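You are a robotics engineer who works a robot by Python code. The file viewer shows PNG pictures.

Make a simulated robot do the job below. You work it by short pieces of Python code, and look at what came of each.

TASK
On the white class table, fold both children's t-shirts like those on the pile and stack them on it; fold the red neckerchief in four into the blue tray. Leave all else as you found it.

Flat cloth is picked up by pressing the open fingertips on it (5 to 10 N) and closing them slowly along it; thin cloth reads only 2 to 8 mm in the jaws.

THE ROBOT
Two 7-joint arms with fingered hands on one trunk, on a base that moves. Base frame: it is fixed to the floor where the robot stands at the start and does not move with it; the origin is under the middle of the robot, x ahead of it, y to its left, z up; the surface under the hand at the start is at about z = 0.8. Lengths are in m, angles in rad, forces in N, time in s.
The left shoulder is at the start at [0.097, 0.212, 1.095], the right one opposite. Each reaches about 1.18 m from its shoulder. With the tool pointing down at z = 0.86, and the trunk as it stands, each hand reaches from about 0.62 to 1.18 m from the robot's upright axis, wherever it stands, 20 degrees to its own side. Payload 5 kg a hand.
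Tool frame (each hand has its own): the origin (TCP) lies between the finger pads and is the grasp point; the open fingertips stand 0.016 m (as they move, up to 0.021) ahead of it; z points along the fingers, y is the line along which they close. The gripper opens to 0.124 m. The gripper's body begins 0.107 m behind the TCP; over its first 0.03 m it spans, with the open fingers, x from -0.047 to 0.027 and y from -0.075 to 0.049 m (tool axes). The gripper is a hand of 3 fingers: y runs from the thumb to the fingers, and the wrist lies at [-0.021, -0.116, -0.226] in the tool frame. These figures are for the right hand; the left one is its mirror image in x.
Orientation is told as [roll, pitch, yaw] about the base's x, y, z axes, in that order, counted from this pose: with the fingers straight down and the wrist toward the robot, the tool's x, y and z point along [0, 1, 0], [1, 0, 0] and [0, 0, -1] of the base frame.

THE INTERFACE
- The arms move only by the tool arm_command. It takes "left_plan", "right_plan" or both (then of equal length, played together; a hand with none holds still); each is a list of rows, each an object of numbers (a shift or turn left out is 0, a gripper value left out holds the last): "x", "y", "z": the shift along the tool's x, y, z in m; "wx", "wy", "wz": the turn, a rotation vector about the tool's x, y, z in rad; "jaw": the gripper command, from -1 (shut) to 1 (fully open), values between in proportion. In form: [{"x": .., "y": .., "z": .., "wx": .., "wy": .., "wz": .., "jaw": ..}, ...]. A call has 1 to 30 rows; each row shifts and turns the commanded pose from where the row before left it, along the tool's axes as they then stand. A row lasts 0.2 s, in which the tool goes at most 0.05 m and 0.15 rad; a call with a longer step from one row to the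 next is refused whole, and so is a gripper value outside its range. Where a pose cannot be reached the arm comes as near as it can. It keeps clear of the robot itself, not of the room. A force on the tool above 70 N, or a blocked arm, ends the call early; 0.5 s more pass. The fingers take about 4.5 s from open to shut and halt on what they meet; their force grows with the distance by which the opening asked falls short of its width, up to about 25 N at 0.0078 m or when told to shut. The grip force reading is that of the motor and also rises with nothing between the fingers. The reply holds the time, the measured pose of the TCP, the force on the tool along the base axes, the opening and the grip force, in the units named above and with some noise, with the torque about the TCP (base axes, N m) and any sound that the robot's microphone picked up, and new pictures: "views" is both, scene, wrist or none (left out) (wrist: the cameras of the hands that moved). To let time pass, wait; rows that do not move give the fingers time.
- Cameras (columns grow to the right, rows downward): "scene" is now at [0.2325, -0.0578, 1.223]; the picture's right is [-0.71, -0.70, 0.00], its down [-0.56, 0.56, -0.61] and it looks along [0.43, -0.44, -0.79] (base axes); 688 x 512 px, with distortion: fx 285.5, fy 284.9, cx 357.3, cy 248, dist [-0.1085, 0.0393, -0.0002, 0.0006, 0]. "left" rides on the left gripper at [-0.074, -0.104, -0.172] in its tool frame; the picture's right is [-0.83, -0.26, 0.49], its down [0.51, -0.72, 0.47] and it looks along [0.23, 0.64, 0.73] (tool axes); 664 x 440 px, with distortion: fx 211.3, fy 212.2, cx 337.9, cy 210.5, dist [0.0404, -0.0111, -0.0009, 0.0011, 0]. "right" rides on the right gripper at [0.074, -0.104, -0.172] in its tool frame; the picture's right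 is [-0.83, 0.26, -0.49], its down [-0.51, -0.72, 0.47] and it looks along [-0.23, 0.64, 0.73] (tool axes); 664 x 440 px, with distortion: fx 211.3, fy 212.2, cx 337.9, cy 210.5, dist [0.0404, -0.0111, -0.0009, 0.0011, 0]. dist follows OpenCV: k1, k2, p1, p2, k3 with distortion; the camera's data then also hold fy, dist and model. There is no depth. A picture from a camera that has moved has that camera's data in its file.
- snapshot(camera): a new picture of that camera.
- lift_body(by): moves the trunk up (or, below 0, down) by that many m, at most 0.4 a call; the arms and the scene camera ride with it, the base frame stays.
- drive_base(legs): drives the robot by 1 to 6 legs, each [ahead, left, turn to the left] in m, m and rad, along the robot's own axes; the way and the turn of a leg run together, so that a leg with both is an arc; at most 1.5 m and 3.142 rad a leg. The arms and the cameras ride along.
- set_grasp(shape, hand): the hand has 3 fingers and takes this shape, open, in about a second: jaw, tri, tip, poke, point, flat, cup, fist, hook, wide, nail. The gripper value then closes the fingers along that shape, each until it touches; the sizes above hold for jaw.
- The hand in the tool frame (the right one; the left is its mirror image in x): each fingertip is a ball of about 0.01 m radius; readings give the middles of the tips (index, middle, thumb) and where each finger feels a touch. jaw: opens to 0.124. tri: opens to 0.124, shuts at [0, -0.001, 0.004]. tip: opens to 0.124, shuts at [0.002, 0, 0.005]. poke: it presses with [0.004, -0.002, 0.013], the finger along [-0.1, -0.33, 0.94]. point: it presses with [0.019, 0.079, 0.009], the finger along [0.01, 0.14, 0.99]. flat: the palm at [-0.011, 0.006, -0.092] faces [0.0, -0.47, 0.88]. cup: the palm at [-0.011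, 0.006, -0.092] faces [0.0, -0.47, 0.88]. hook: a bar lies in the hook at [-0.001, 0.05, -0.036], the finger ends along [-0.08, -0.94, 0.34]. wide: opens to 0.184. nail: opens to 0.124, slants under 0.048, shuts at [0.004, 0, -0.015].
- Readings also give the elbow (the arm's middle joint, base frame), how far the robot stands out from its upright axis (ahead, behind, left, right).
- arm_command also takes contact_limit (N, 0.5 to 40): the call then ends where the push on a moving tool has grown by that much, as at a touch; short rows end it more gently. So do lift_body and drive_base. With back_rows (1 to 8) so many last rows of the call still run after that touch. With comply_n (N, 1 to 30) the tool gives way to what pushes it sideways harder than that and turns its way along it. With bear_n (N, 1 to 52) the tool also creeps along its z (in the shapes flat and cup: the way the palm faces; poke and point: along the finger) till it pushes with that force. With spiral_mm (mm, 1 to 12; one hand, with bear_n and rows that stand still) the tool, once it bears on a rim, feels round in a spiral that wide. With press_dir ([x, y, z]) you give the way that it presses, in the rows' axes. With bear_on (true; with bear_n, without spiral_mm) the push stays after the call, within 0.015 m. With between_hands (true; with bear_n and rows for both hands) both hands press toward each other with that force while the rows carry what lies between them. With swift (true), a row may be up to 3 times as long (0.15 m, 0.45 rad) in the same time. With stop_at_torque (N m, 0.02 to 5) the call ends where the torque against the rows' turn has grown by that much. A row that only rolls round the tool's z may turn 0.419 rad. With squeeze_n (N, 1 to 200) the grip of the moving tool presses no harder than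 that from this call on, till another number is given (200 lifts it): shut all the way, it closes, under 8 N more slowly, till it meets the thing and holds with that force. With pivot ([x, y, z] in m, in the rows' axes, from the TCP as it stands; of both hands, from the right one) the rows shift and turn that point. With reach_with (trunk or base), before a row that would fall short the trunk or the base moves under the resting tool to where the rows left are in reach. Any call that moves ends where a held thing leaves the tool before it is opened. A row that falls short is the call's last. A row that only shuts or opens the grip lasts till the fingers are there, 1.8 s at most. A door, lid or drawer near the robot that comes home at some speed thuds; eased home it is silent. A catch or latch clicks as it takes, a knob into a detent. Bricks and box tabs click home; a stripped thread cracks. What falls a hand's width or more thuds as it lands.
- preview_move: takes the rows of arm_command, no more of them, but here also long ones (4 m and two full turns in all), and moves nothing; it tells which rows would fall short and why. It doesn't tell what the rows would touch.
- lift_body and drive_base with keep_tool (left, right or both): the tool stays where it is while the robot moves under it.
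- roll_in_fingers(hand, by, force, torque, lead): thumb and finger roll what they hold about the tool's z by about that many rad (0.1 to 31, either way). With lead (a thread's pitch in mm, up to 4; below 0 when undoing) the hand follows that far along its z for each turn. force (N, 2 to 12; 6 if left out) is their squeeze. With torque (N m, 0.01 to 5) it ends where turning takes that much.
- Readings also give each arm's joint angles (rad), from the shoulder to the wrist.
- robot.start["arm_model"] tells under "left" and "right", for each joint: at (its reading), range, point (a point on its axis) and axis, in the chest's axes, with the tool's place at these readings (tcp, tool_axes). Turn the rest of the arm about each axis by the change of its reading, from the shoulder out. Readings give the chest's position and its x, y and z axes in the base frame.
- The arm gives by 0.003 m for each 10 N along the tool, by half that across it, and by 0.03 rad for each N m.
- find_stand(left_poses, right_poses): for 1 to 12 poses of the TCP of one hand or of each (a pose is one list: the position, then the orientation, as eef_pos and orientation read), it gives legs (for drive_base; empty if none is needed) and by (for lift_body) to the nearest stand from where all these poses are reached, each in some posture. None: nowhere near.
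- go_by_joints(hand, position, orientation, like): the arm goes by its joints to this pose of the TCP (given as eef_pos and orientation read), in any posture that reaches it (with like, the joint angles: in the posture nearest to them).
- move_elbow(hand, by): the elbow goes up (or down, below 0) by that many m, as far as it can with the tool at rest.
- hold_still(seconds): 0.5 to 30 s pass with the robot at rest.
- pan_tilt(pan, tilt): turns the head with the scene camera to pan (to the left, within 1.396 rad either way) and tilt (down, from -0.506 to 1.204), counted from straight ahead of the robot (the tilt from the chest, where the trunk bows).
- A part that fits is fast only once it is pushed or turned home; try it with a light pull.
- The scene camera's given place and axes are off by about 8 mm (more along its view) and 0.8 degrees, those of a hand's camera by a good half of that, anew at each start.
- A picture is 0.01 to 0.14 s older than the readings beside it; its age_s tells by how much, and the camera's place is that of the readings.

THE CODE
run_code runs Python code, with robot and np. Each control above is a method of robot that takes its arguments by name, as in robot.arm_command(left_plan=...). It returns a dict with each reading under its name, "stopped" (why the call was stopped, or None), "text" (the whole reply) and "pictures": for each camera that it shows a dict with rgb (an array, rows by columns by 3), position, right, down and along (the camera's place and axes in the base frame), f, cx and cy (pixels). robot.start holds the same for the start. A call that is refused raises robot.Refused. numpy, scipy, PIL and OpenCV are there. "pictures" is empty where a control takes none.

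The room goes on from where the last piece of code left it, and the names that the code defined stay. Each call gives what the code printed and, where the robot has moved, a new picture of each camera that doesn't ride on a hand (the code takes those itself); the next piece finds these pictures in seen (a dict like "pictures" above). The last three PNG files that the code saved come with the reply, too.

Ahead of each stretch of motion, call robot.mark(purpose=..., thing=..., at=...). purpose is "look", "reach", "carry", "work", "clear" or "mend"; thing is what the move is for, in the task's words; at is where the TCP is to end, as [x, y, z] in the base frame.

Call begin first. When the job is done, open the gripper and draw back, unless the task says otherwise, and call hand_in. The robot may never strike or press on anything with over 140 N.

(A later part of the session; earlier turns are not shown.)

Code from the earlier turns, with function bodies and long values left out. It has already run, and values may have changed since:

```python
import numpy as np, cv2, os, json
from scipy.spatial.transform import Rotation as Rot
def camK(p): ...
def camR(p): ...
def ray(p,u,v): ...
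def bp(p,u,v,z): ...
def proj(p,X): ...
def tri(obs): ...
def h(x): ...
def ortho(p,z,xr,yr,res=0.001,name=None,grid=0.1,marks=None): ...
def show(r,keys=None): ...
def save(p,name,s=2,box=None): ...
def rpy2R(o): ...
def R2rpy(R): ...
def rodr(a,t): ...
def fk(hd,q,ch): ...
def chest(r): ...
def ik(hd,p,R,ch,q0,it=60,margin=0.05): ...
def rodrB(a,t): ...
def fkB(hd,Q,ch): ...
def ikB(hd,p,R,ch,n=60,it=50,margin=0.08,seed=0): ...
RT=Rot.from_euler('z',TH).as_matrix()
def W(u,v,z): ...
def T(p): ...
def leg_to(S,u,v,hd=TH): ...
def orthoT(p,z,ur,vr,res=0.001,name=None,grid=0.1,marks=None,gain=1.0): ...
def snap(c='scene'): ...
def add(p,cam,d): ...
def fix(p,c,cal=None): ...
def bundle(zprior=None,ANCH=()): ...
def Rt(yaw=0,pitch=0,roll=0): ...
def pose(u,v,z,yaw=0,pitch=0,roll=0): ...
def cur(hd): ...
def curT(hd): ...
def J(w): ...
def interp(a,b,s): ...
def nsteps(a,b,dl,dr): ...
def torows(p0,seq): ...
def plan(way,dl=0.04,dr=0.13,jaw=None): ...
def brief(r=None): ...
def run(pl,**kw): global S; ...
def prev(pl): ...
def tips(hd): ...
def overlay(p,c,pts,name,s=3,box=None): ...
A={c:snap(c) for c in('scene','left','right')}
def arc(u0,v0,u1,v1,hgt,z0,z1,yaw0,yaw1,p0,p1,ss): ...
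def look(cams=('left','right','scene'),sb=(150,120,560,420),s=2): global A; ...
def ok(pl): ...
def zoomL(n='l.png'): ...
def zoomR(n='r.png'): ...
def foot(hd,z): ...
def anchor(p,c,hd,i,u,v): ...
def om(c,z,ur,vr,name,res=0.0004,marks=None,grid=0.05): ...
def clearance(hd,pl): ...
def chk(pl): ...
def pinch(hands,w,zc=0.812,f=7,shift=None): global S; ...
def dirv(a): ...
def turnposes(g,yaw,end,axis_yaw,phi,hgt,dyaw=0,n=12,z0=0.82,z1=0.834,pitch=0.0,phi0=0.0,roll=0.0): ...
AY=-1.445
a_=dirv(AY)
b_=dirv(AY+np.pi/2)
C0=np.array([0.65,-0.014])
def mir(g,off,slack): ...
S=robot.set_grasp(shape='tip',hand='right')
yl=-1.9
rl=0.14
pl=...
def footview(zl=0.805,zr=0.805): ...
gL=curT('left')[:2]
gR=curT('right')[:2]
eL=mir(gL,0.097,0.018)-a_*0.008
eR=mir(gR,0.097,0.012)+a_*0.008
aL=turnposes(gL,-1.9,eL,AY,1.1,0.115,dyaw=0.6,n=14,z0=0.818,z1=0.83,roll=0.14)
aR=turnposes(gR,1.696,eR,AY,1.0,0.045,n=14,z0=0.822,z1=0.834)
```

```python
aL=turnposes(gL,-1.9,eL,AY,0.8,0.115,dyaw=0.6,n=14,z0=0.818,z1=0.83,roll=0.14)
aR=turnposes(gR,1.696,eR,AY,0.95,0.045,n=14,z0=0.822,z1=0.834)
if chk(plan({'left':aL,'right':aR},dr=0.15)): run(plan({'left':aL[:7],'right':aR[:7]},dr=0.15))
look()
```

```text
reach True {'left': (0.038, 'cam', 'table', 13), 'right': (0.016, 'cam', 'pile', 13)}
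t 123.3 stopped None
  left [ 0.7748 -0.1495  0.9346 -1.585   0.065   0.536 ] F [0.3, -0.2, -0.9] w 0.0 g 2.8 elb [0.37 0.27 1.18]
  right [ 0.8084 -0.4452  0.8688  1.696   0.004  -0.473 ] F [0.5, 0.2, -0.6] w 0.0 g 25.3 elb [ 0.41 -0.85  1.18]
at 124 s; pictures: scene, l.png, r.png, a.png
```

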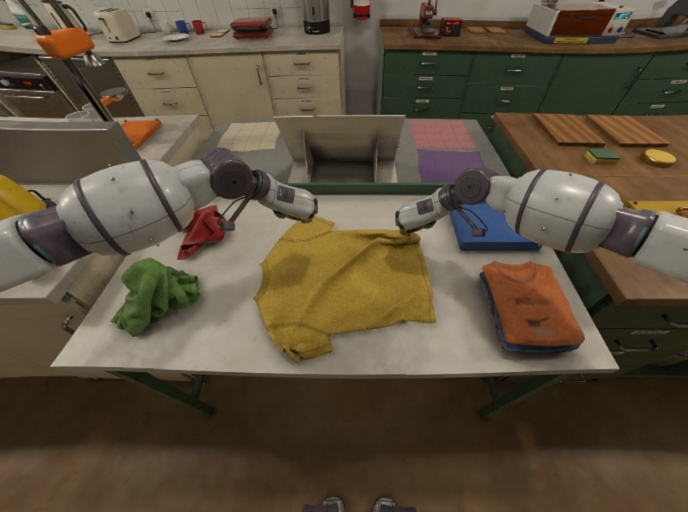

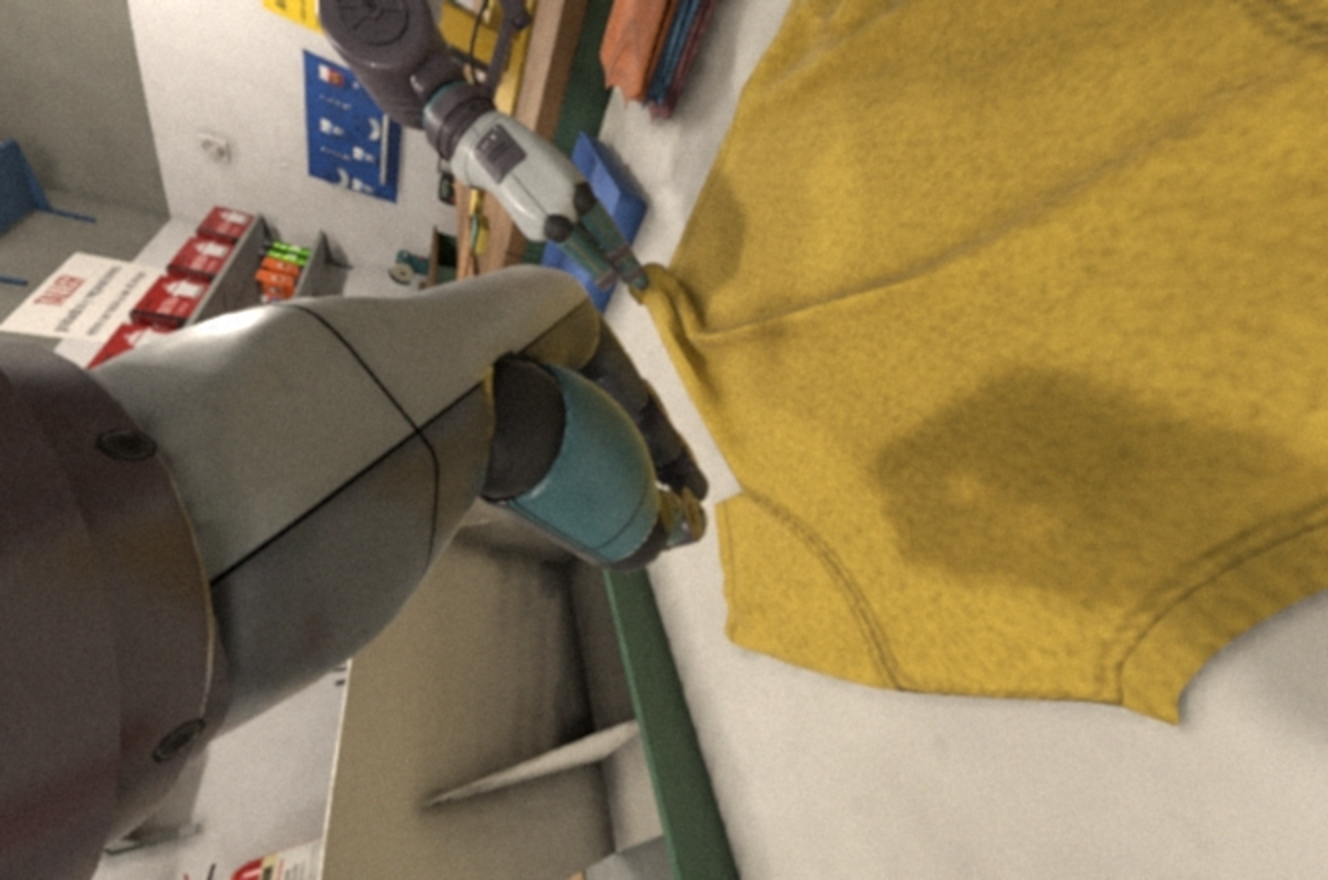

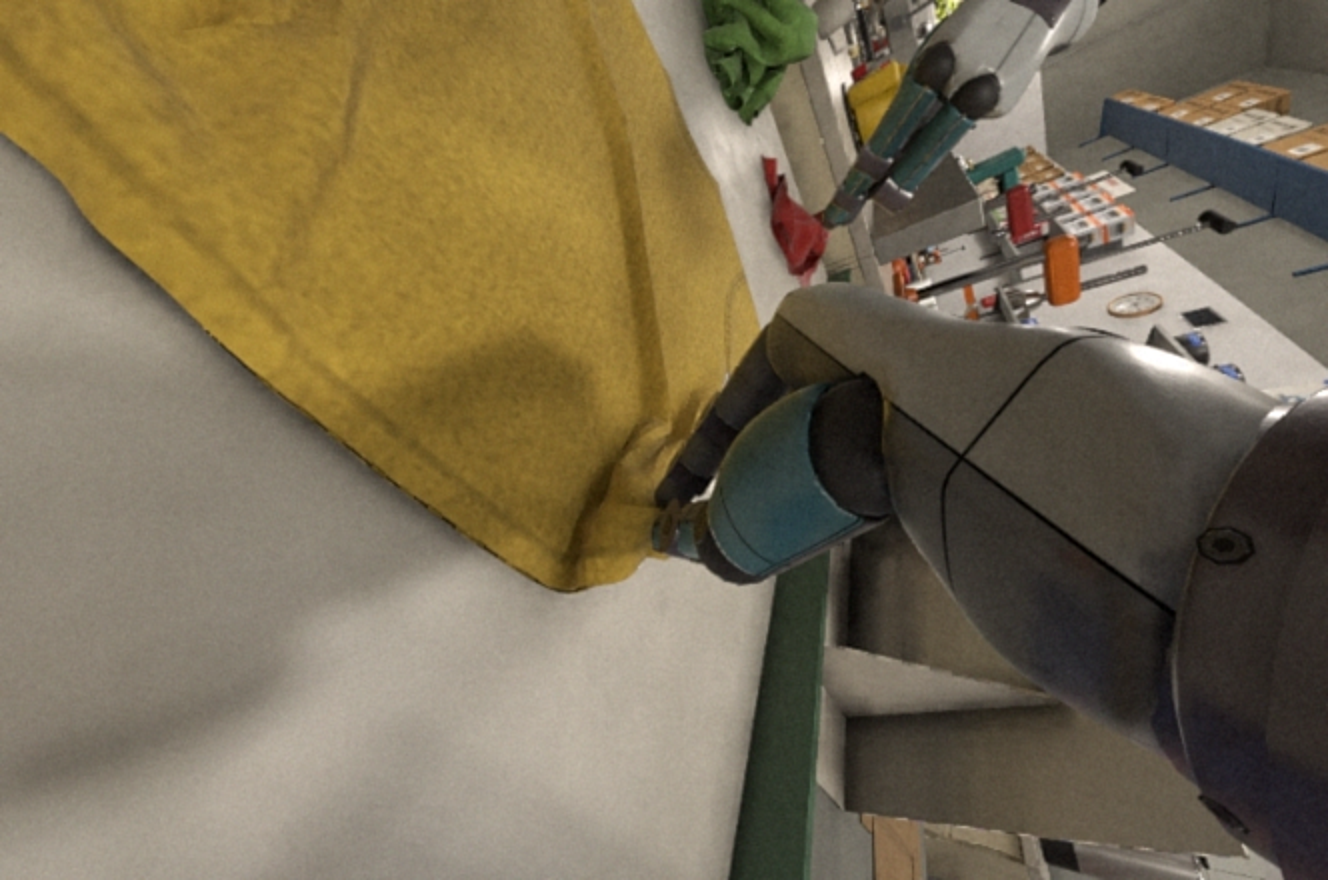

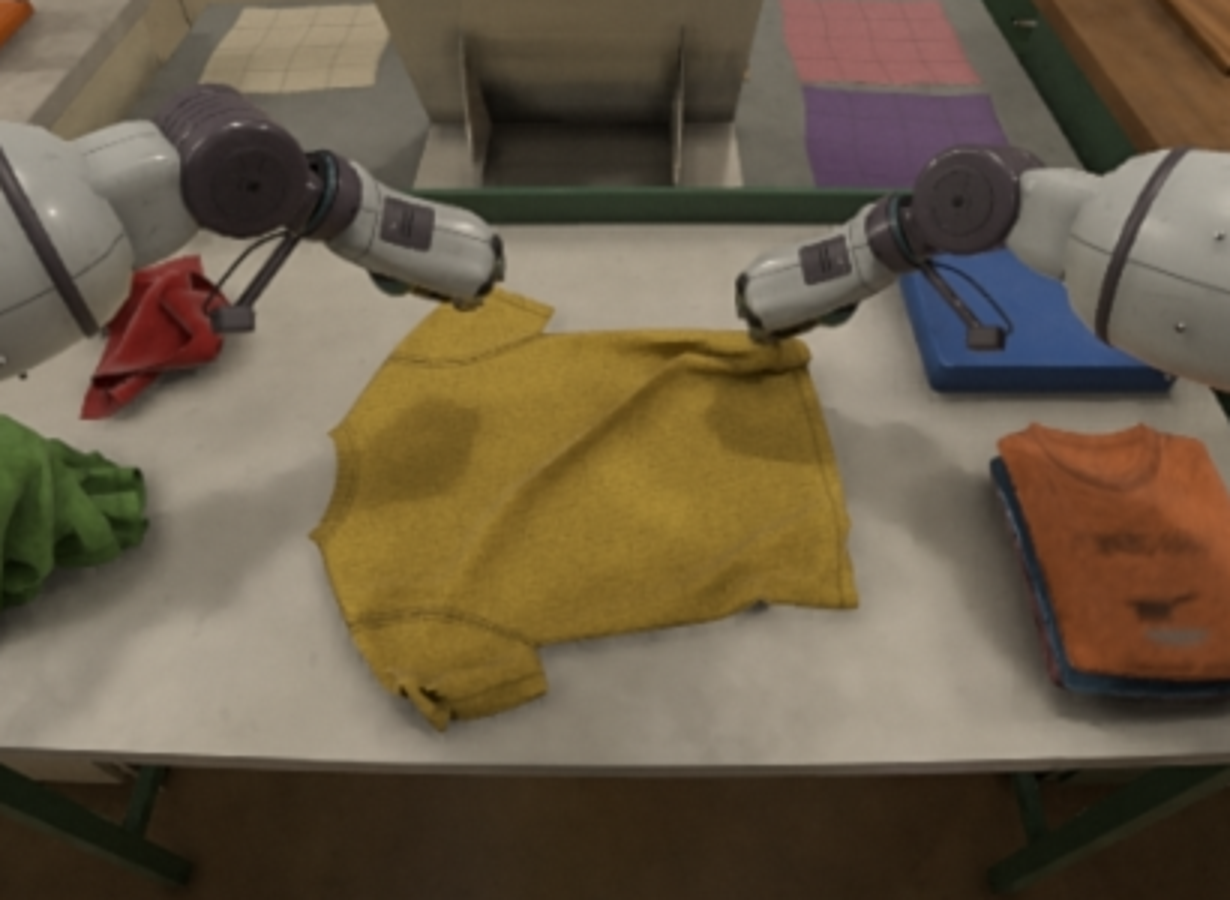

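```python
robot.mark(purpose='mend',thing='yellow t-shirt, far cuff',at=list(W(0.905,-0.125,0.82)))
om('scene',0.805,(0.75,1.0),(-0.3,0.0),'a.png',0.0003,grid=0.02)
om('left',0.805,(0.75,1.0),(-0.3,0.0),'l.png',0.0003,grid=0.02)
```

```text
at 124 s; pictures: a.png, l.png
```

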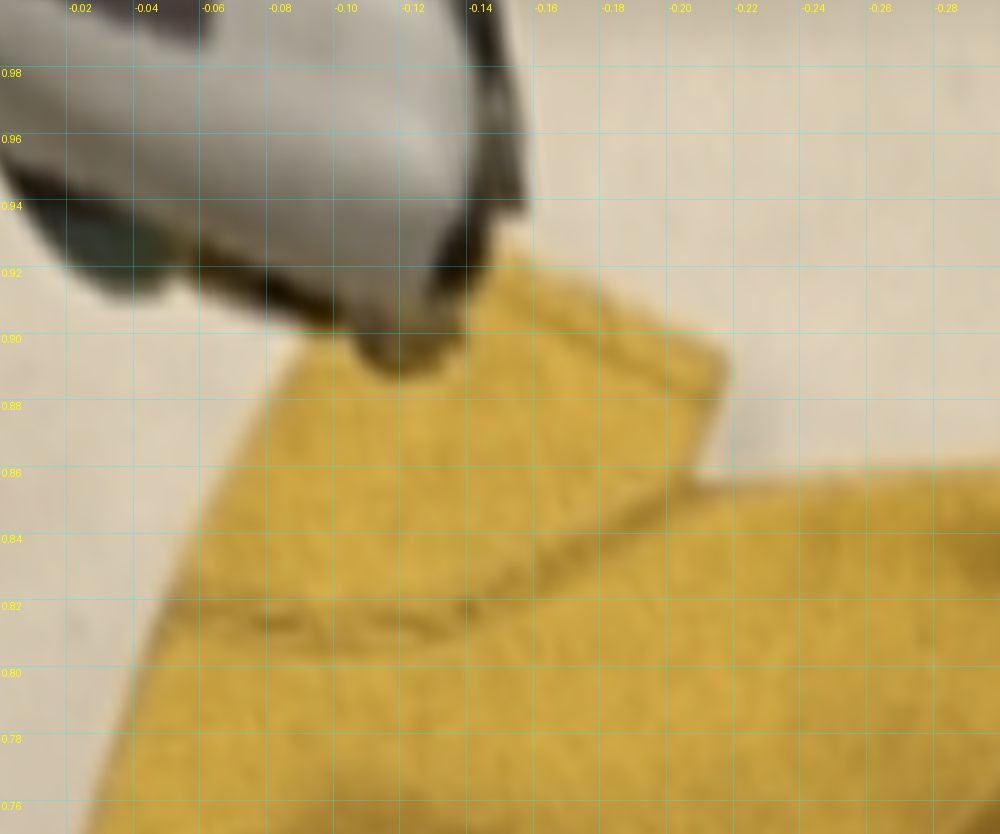

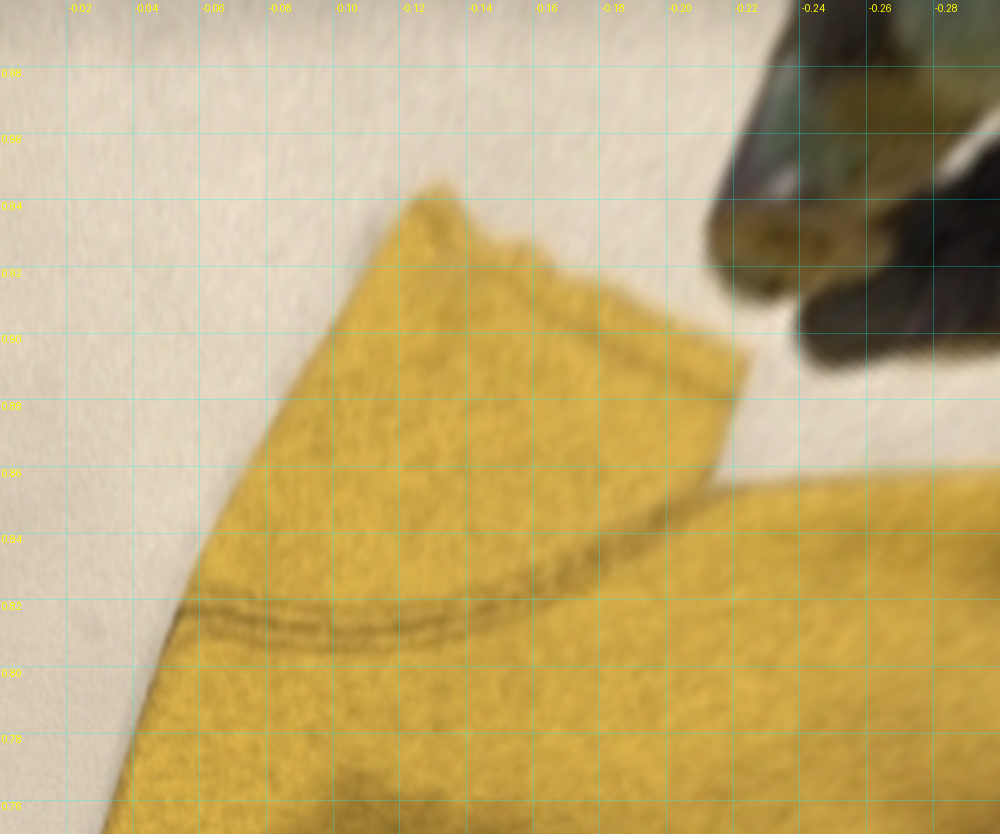

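```python
S=robot.set_grasp(shape='jaw',hand='left')
gL=np.array([0.906,-0.149]); yl=-1.92; rl=0.09
pl=plan({'left':[pose(*gL,0.865,yl,0.012,rl),pose(*gL,0.83,yl,0.012,rl)]},dl=0.012,jaw={'left':J(0.038)})
if chk(plan({'left':[pose(*gL,0.865,yl,0.012,rl),pose(*gL,0.812,yl,0.012,rl)]})):
    run(pl); pinch(['left'],0.038,zc=0.808,f=8,shift={'left':0.019}); look(()); zoomL(); show(S,['left_fingertips'])
    gL=curT('left')[:2]; eL=mir(gL,0.097,0.018)-a_*0.012
    aL=turnposes(gL,yl,eL,AY,1.0,0.135,dyaw=0.6,n=14,z0=0.818,z1=0.83,roll=rl)
    run(plan({'left':aL[:3]},dr=0.15)); look(('scene',)); save(A['left'],'r.png')
```

```text
reach True {'left': (0.09, 'palm', 'table', 6)}
t 128.5 stopped None
  left [ 0.906  -0.1486  0.8299 -1.913   0.014   0.089 ] F [0.4, -0.2, -0.1] w 0.0357 g 0.1 elb [0.52 0.04 1.16]
  right [ 0.8085 -0.4453  0.8695  1.696   0.004  -0.471 ] F [-0.4, -0.5, 0.3] w 0.0 g 25.4 elb [ 0.41 -0.85  1.18]
t 130.2 stopped stopped in row 6 (left hand): the force on the tool changed by as much as was asked; the commanded pose now lies on the row's line, as far along as the tool got
  left [ 0.905  -0.1487  0.8164 -1.913   0.012   0.087 ] F [0.3, -0.1, 0.8] w 0.0357 g 0.1 elb [0.52 0.03 1.15]
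  right [ 0.808  -0.4448  0.8692  1.698   0.004  -0.471 ] F [-0.2, 0.0, -0.1] w 0.0 g 24.8 elb [ 0.41 -0.85  1.18]
t 133.2 stopped None
  left [ 0.9002 -0.1667  0.8155 -1.911   0.014   0.089 ] F [0.9, 0.1, 7.8] w 0.0 g 25.8 elb [0.52 0.03 1.15]
  right [ 0.8078 -0.4451  0.8694  1.696   0.004  -0.471 ] F [-0.2, 0.1, 0.2] w 0.0 g 24.7 elb [ 0.41 -0.85  1.18]
left_fingertips [[-0.0071, 0.0046, 0.0046], [0.0156, 0.0004, 0.0043], [0.0003, -0.0121, 0.005]]
t 134.4 stopped None
  left [ 0.8731 -0.1677  0.8991 -1.791   0.07    0.291 ] F [0.3, -0.1, -0.1] w 0.0 g 24.8 elb [0.47 0.16 1.17]
  right [ 0.8086 -0.4446  0.8694  1.698   0.003  -0.471 ] F [0.0, 0.0, 0.8] w 0.0 g 25.3 elb [ 0.41 -0.85  1.18]
at 135 s; pictures: scene, l.png, a.png, r.png
```

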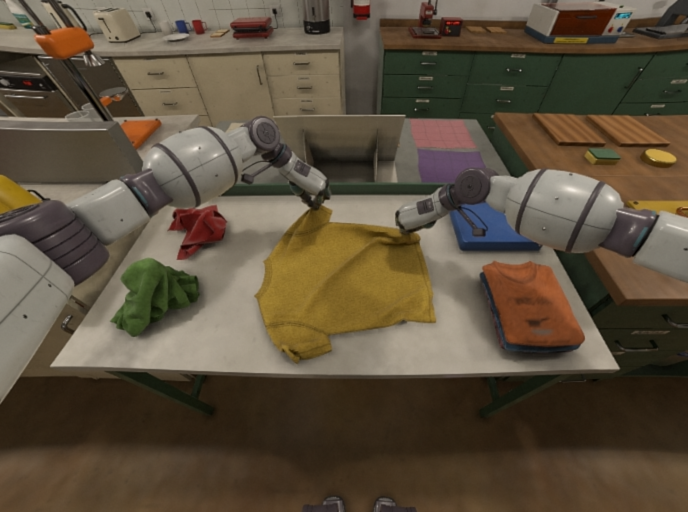

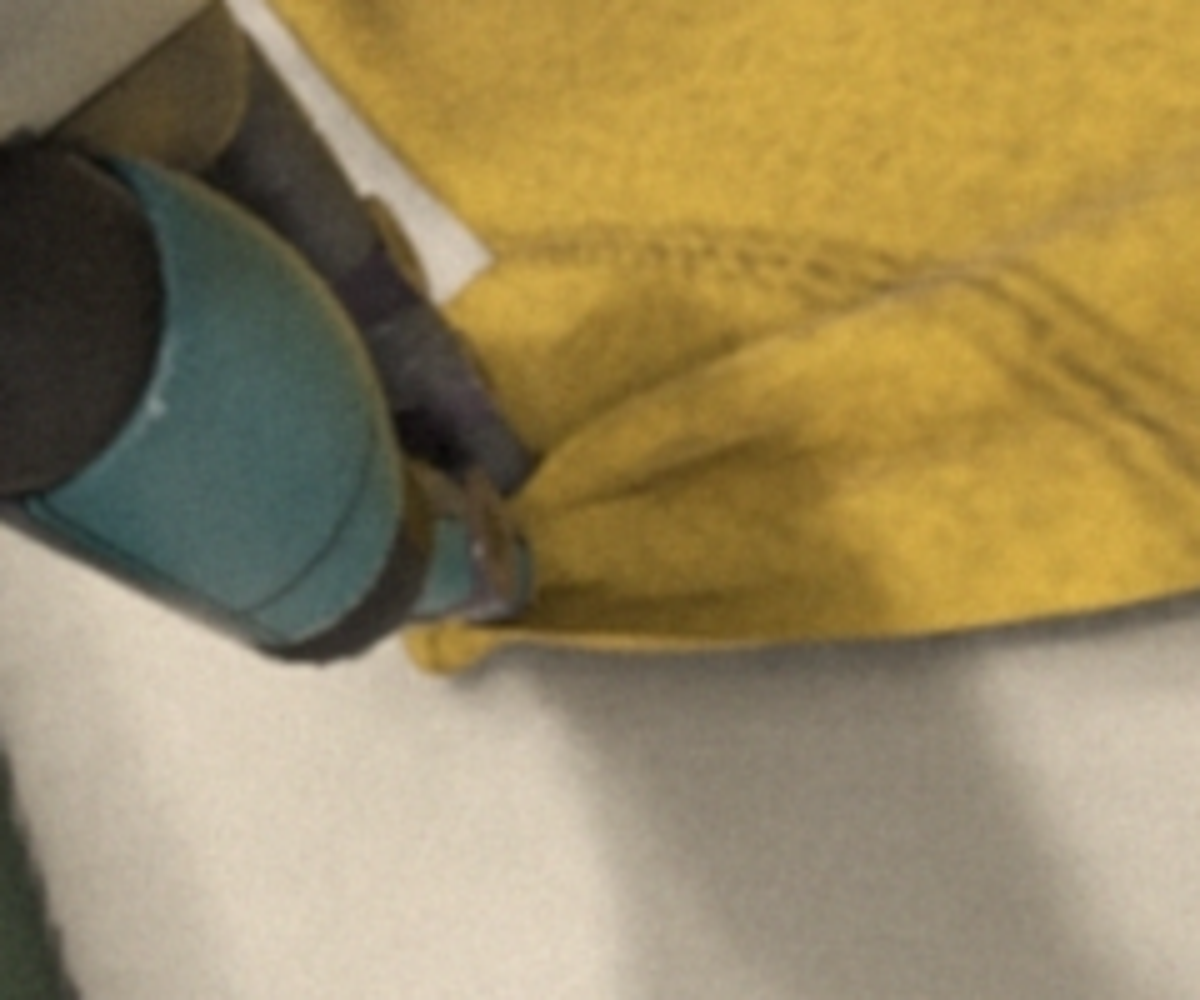

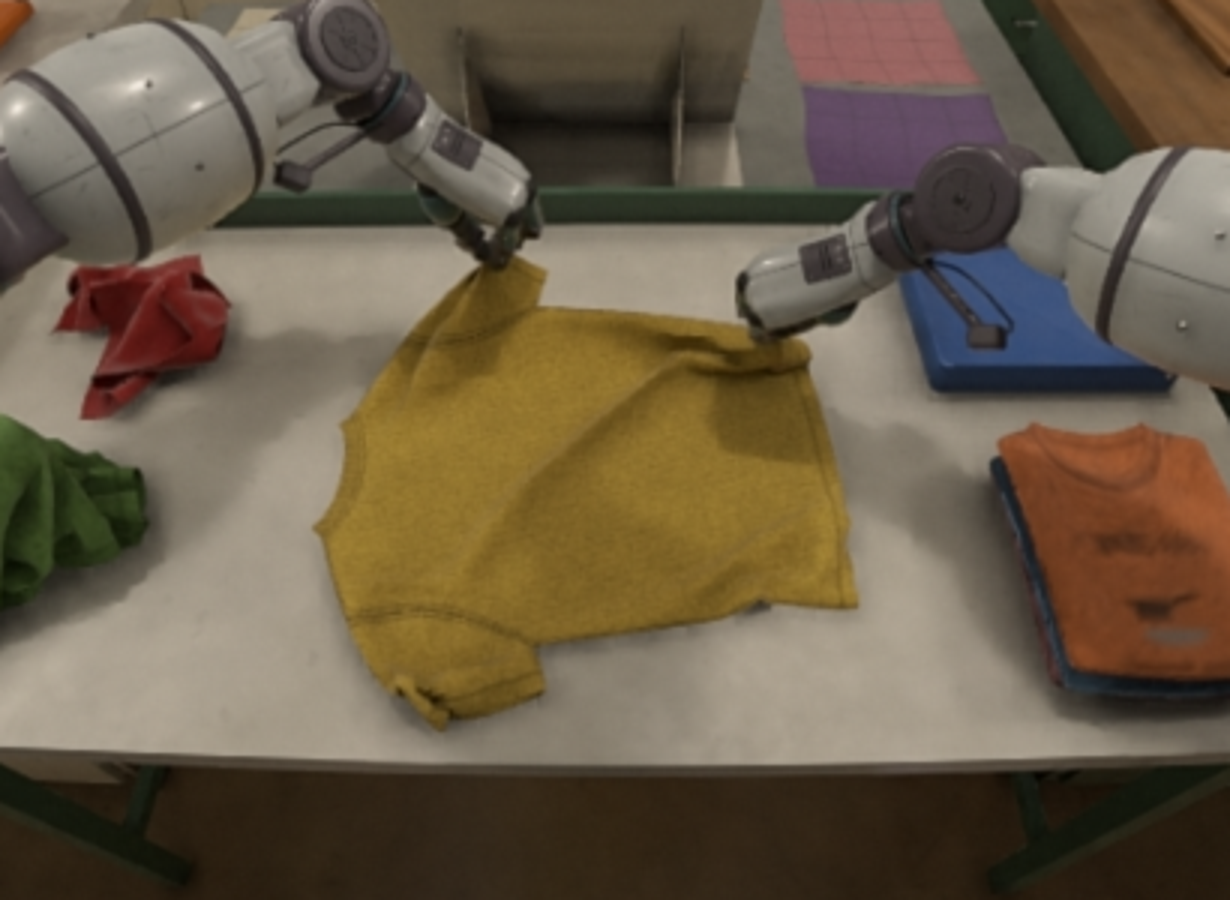

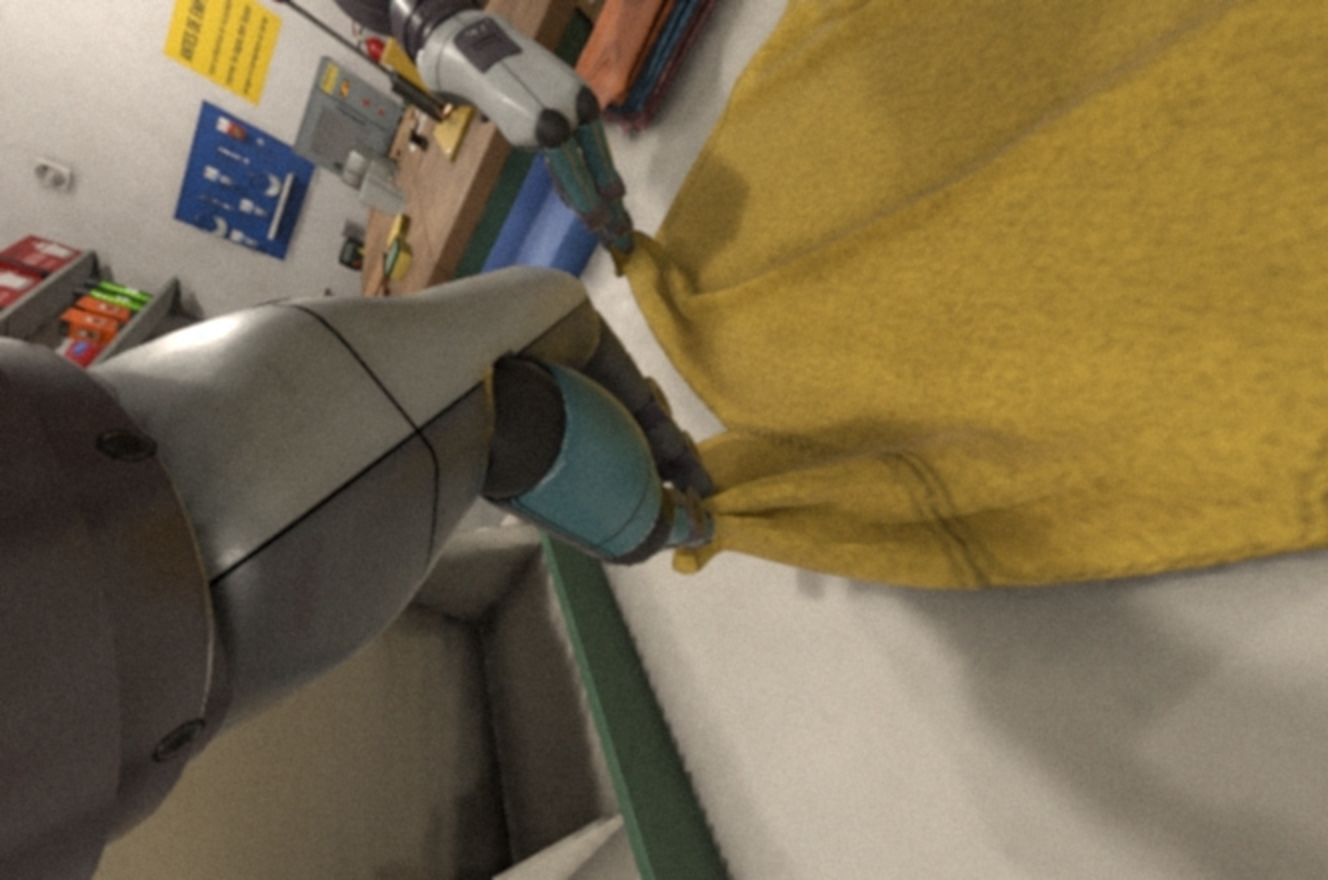

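```python
def rolled(xy,z,yaw,axis_yaw,phi,roll=0.0,pitch=0.0):
    return (W(xy[0],xy[1],z),Rot.from_rotvec(RT@np.array([*dirv(axis_yaw),0])*phi).as_matrix()@Rt(yaw,pitch,roll))
robot.mark(purpose='work',thing='yellow t-shirt: fold the far side in',at=list(W(0.655,-0.17,0.885)))
wl=[rolled((0.82,-0.16),0.938,-1.72,AY,0.45,rl),rolled((0.765,-0.16),0.95,-1.62,AY,0.7,rl),rolled((0.705,-0.166),0.93,-1.5,AY,0.95,rl),rolled((0.66,-0.172),0.89,-1.4,AY,1.1,rl)]
wr=[rolled((0.815,-0.449),0.882,1.696,AY,0.6),rolled((0.795,-0.453),0.888,1.696,AY,0.8),rolled((0.768,-0.457),0.88,1.696,AY,1.0),rolled((0.746,-0.46),0.864,1.696,AY,1.1)]
pl=plan({'left':wl,'right':wr},dl=0.022)
if chk(pl): run(pl)
look()
```

```text
reach True {'left': (0.057, 'cam', 'table', 12), 'right': (0.013, 'cam', 'pile', 12)}
t 138.5 stopped None
  left [ 0.6603 -0.172   0.8907 -1.425  -0.041   1.194 ] F [0.2, -0.1, 0.0] w 0.0 g 24.6 elb [0.18 0.27 1.03]
  right [ 0.7452 -0.4605  0.8642  1.692   0.002  -1.099 ] F [0.1, -0.1, 0.5] w 0.0 g 24.7 elb [ 0.27 -0.91  1.1 ]
at 138 s; pictures: scene, l.png, r.png, a.png
```

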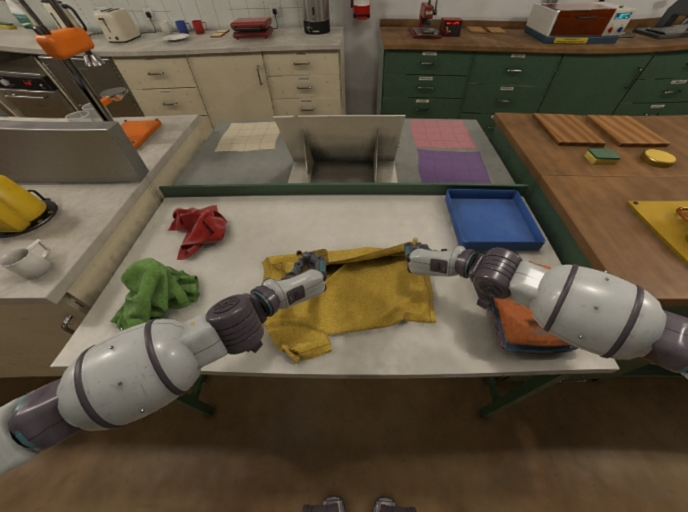

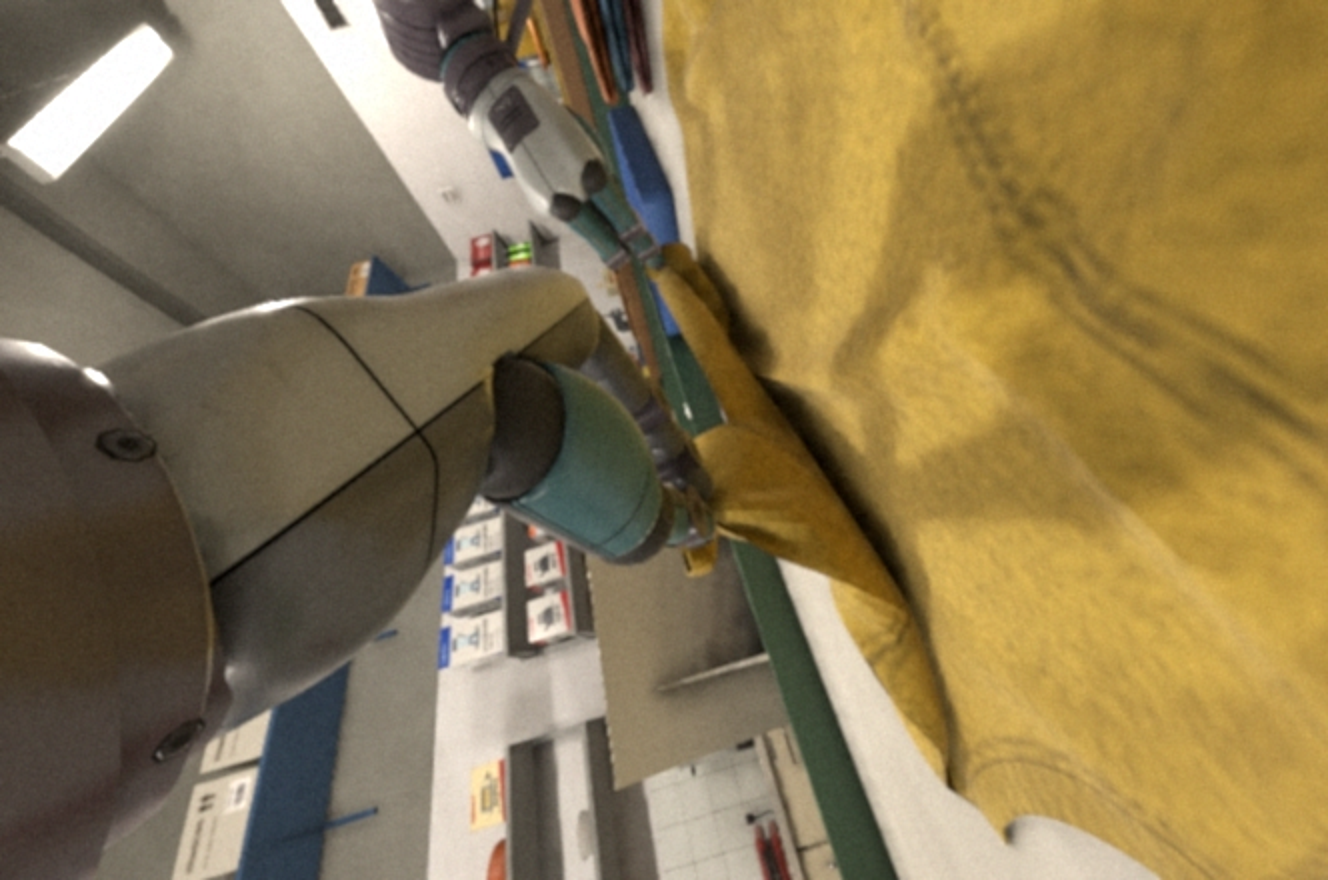

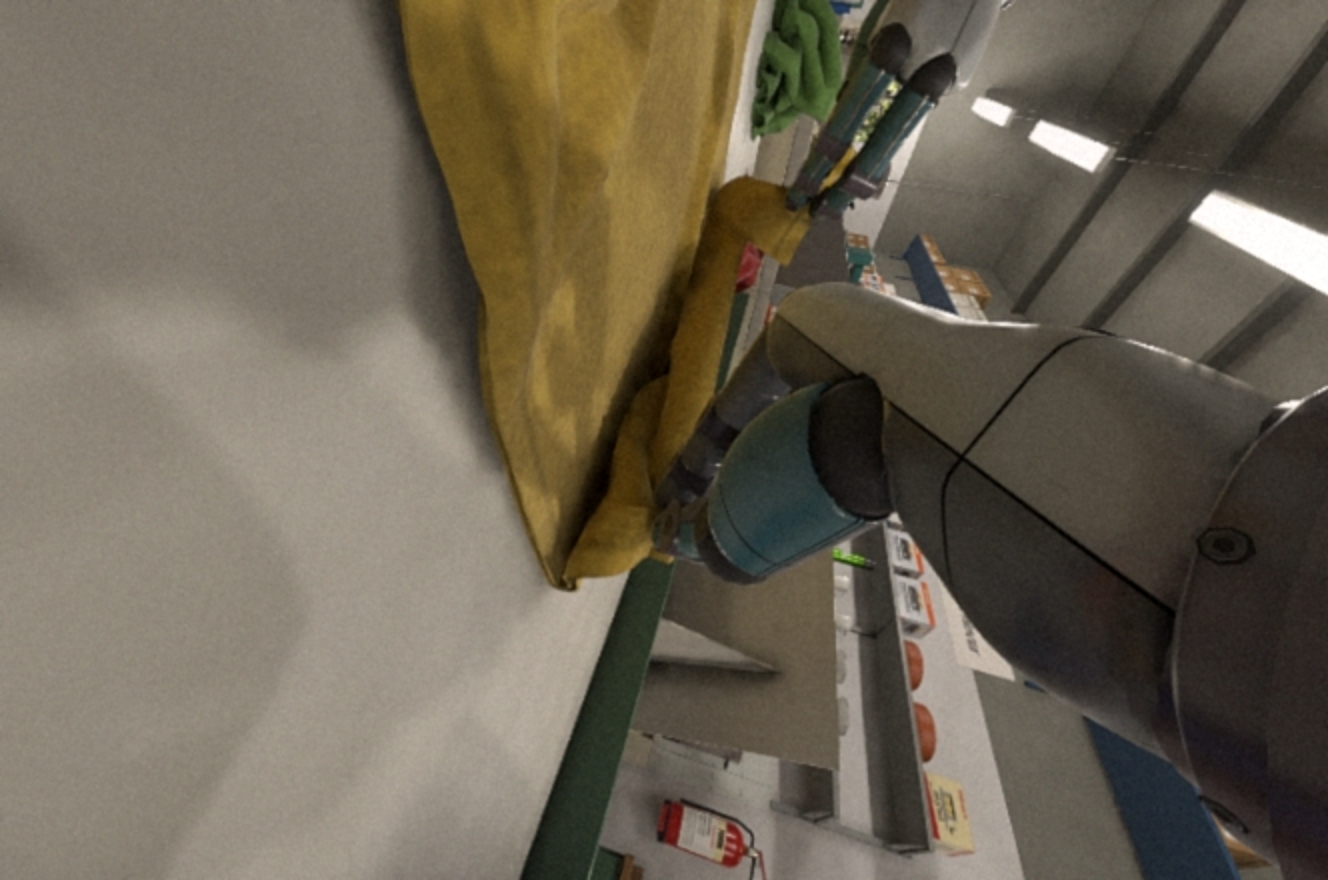

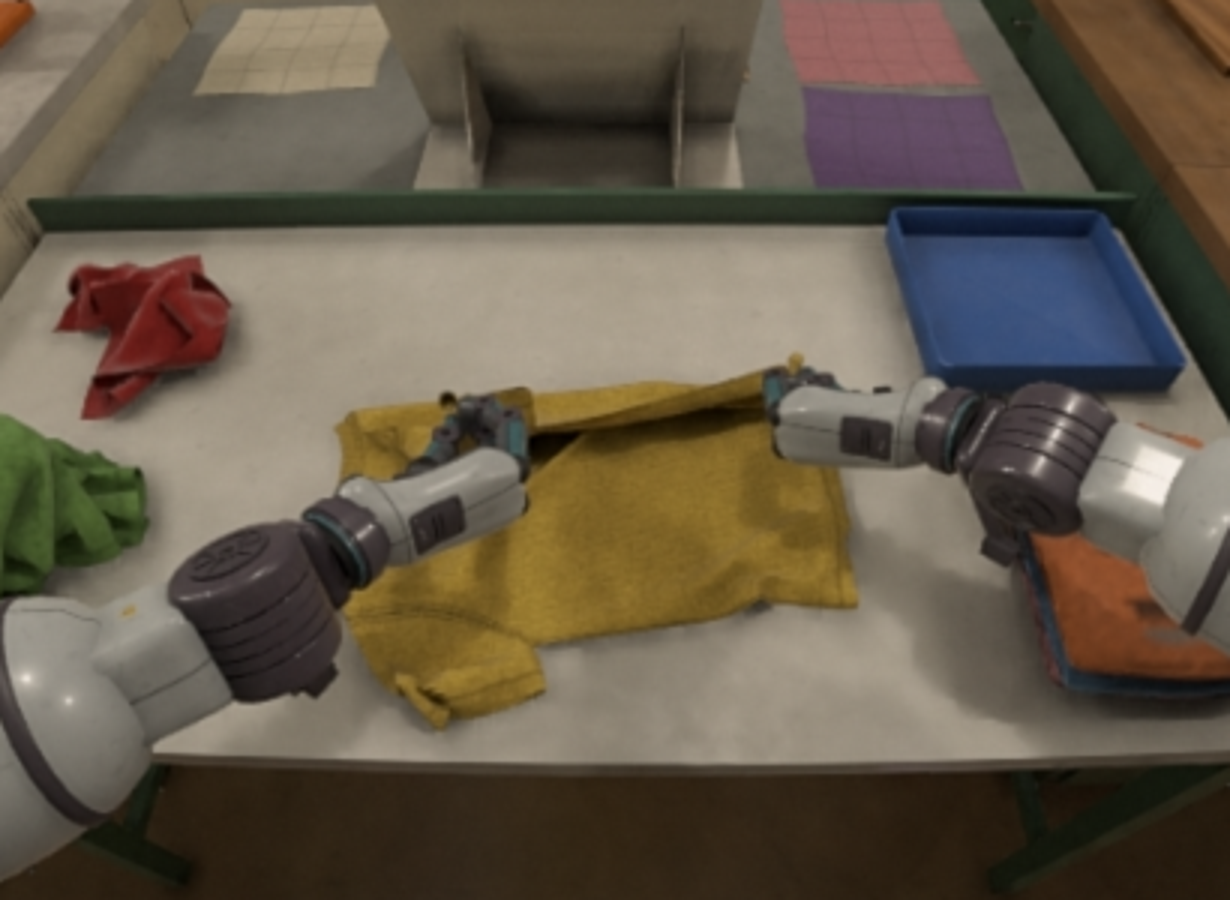

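```python
def ln(p,q,n=12): return [np.array(p)+(np.array(q)-np.array(p))*s for s in np.linspace(0,1,n)]
om('scene',0.81,(0.4,0.95),(-0.6,0.1),'a.png',0.0006,marks=ln(C0+b_*0.097,C0+b_*0.097+a_*0.49)+ln(C0,C0+a_*0.49))
save(A['left'],'l.png',4,(290,90,540,420)); save(A['right'],'r.png',4,(230,60,460,320))
```

```text
at 138 s; pictures: a.png, l.png, r.png
```

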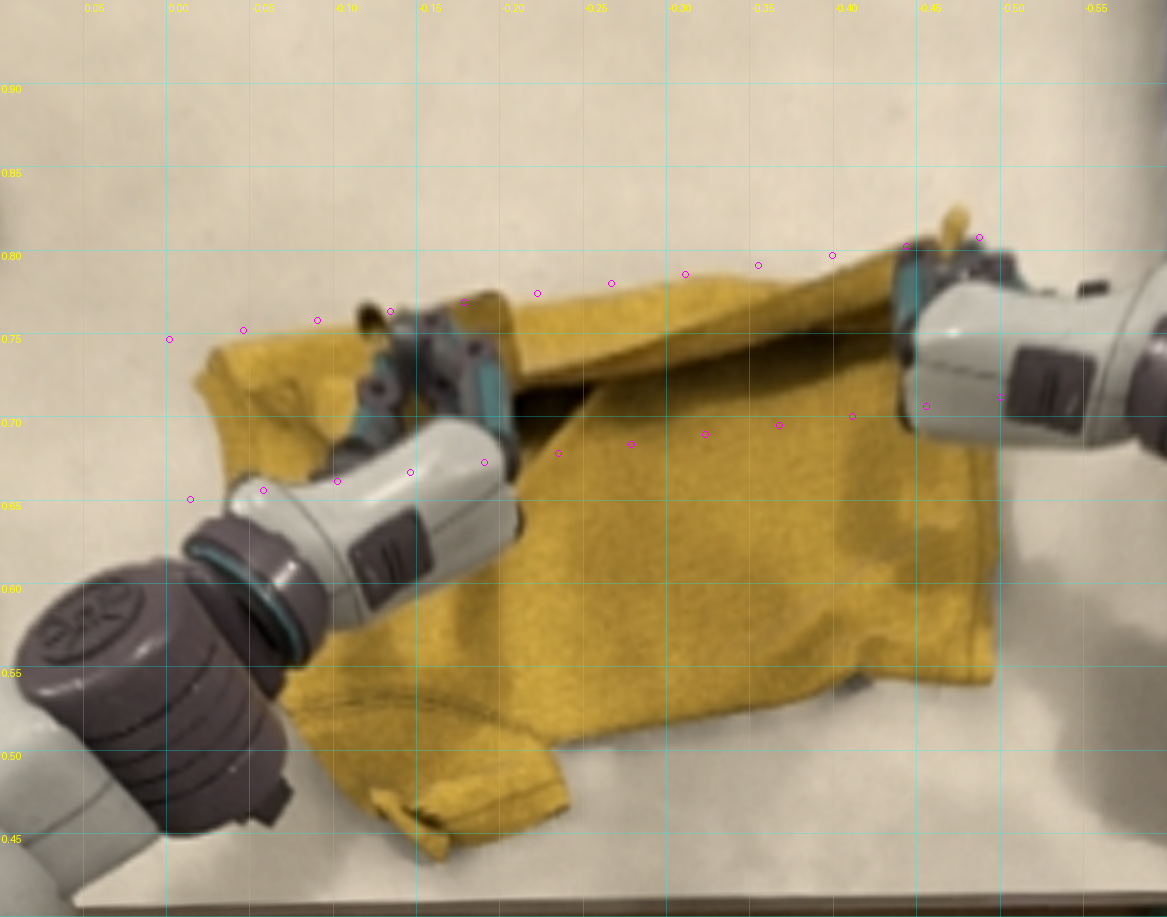

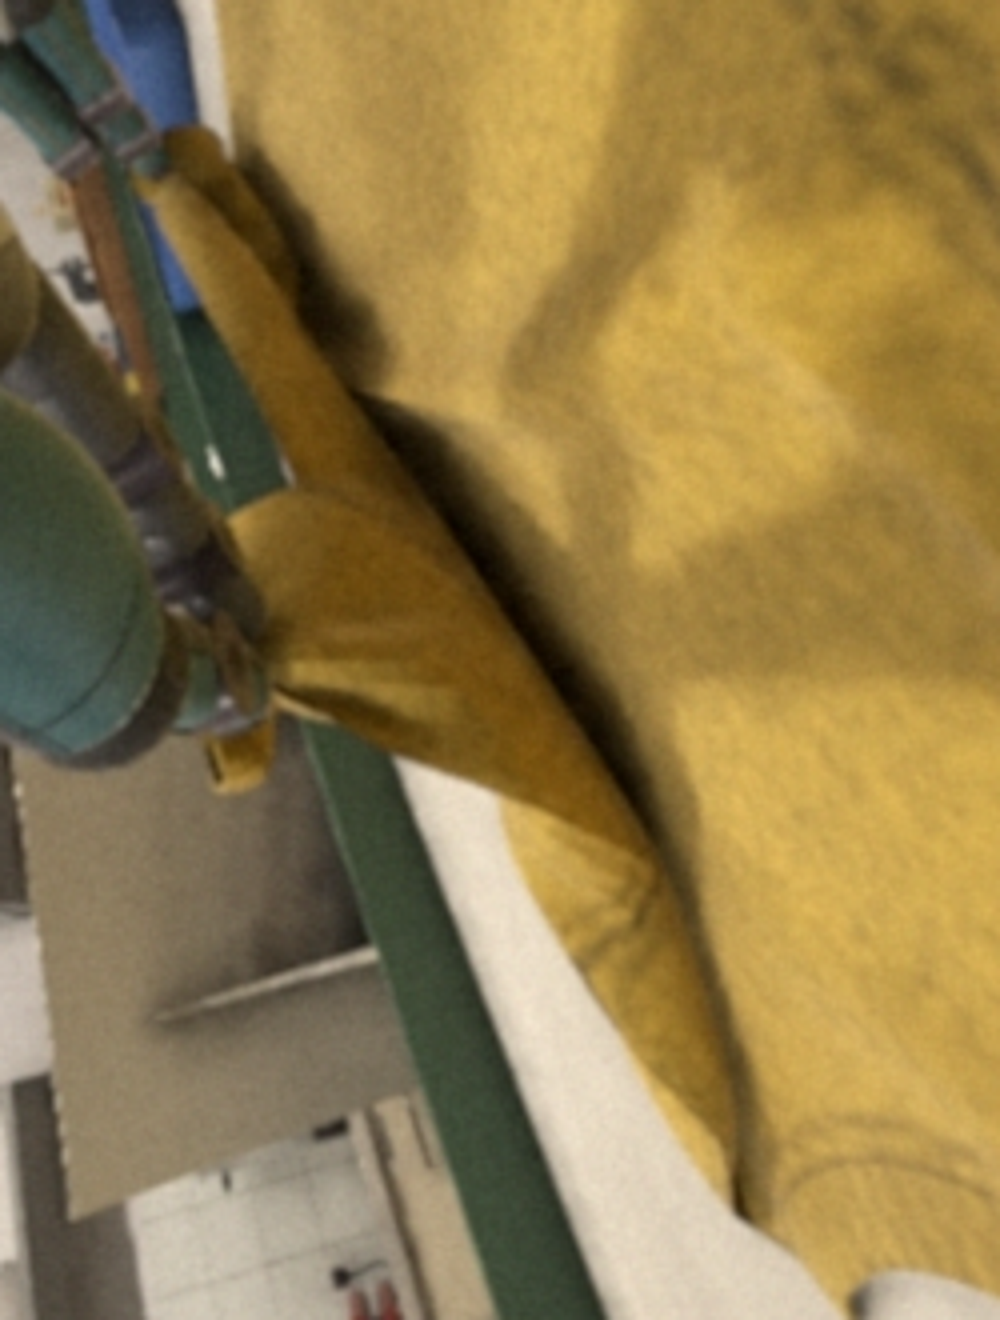

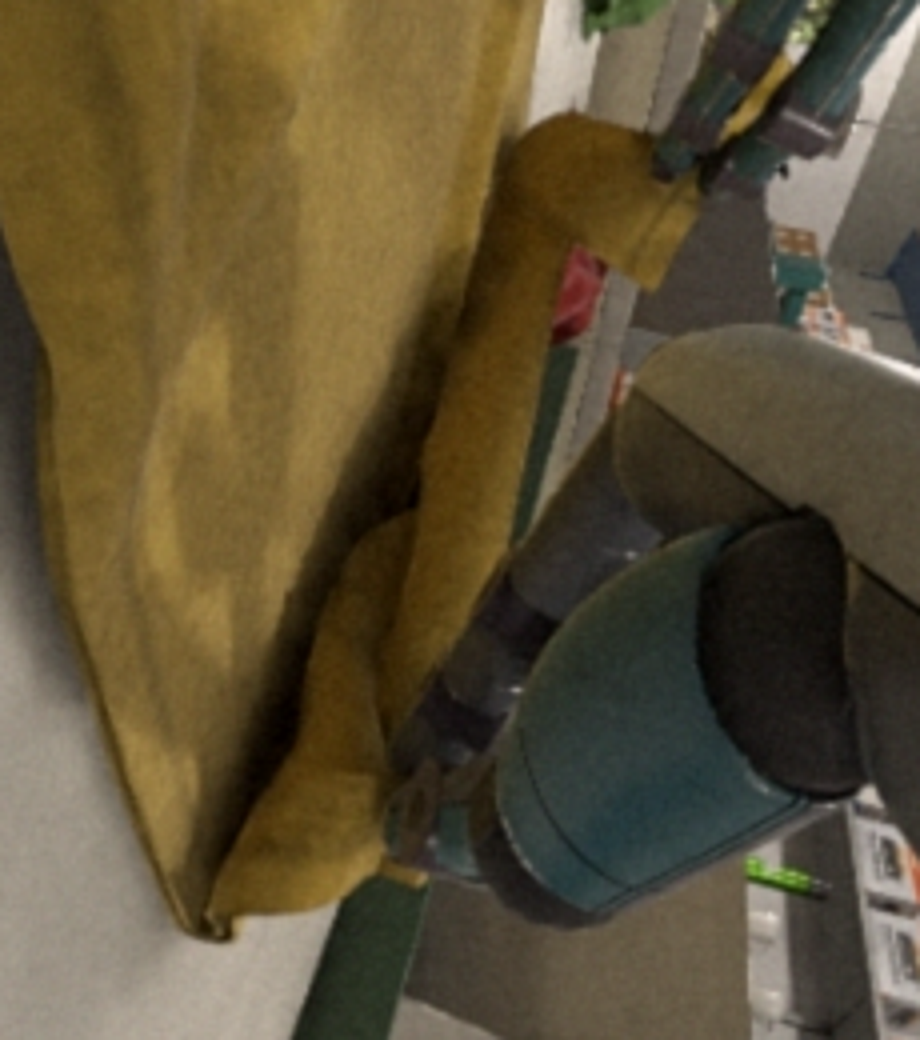

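```python
wl=[rolled((0.642,-0.172),0.868,-1.4,AY,1.05,rl),rolled((0.63,-0.174),0.845,-1.4,AY,0.98,rl)]
wr=[rolled((0.736,-0.461),0.852,1.62,AY,1.08),rolled((0.728,-0.463),0.838,1.56,AY,1.03)]
pl=plan({'left':wl,'right':wr},dl=0.012)
if chk(pl): run(pl)
look(()); save(A['left'],'l.png',4,(290,90,540,420)); save(A['right'],'r.png',4,(230,60,460,320))
om('scene',0.81,(0.4,0.95),(-0.6,0.1),'a.png',0.0006,marks=ln(C0+b_*0.097,C0+b_*0.097+a_*0.49)+ln(C0,C0+a_*0.49))
```

```text
reach True {'left': (0.035, 'cam', 'table', 5), 'right': (0.014, 'cam', 'pile', 0)}
t 140.1 stopped None
  left [ 0.6291 -0.1745  0.8442 -1.421  -0.039   1.063 ] F [0.7, -0.6, -0.2] w 0.0 g 25.0 elb [0.18 0.28 1.03]
  right [ 0.7277 -0.4629  0.838   1.633  -0.117  -1.03  ] F [0.0, 0.2, 0.5] w 0.0 g 24.4 elb [ 0.25 -0.9   1.08]
at 140 s; pictures: scene, l.png, r.png, a.png
```

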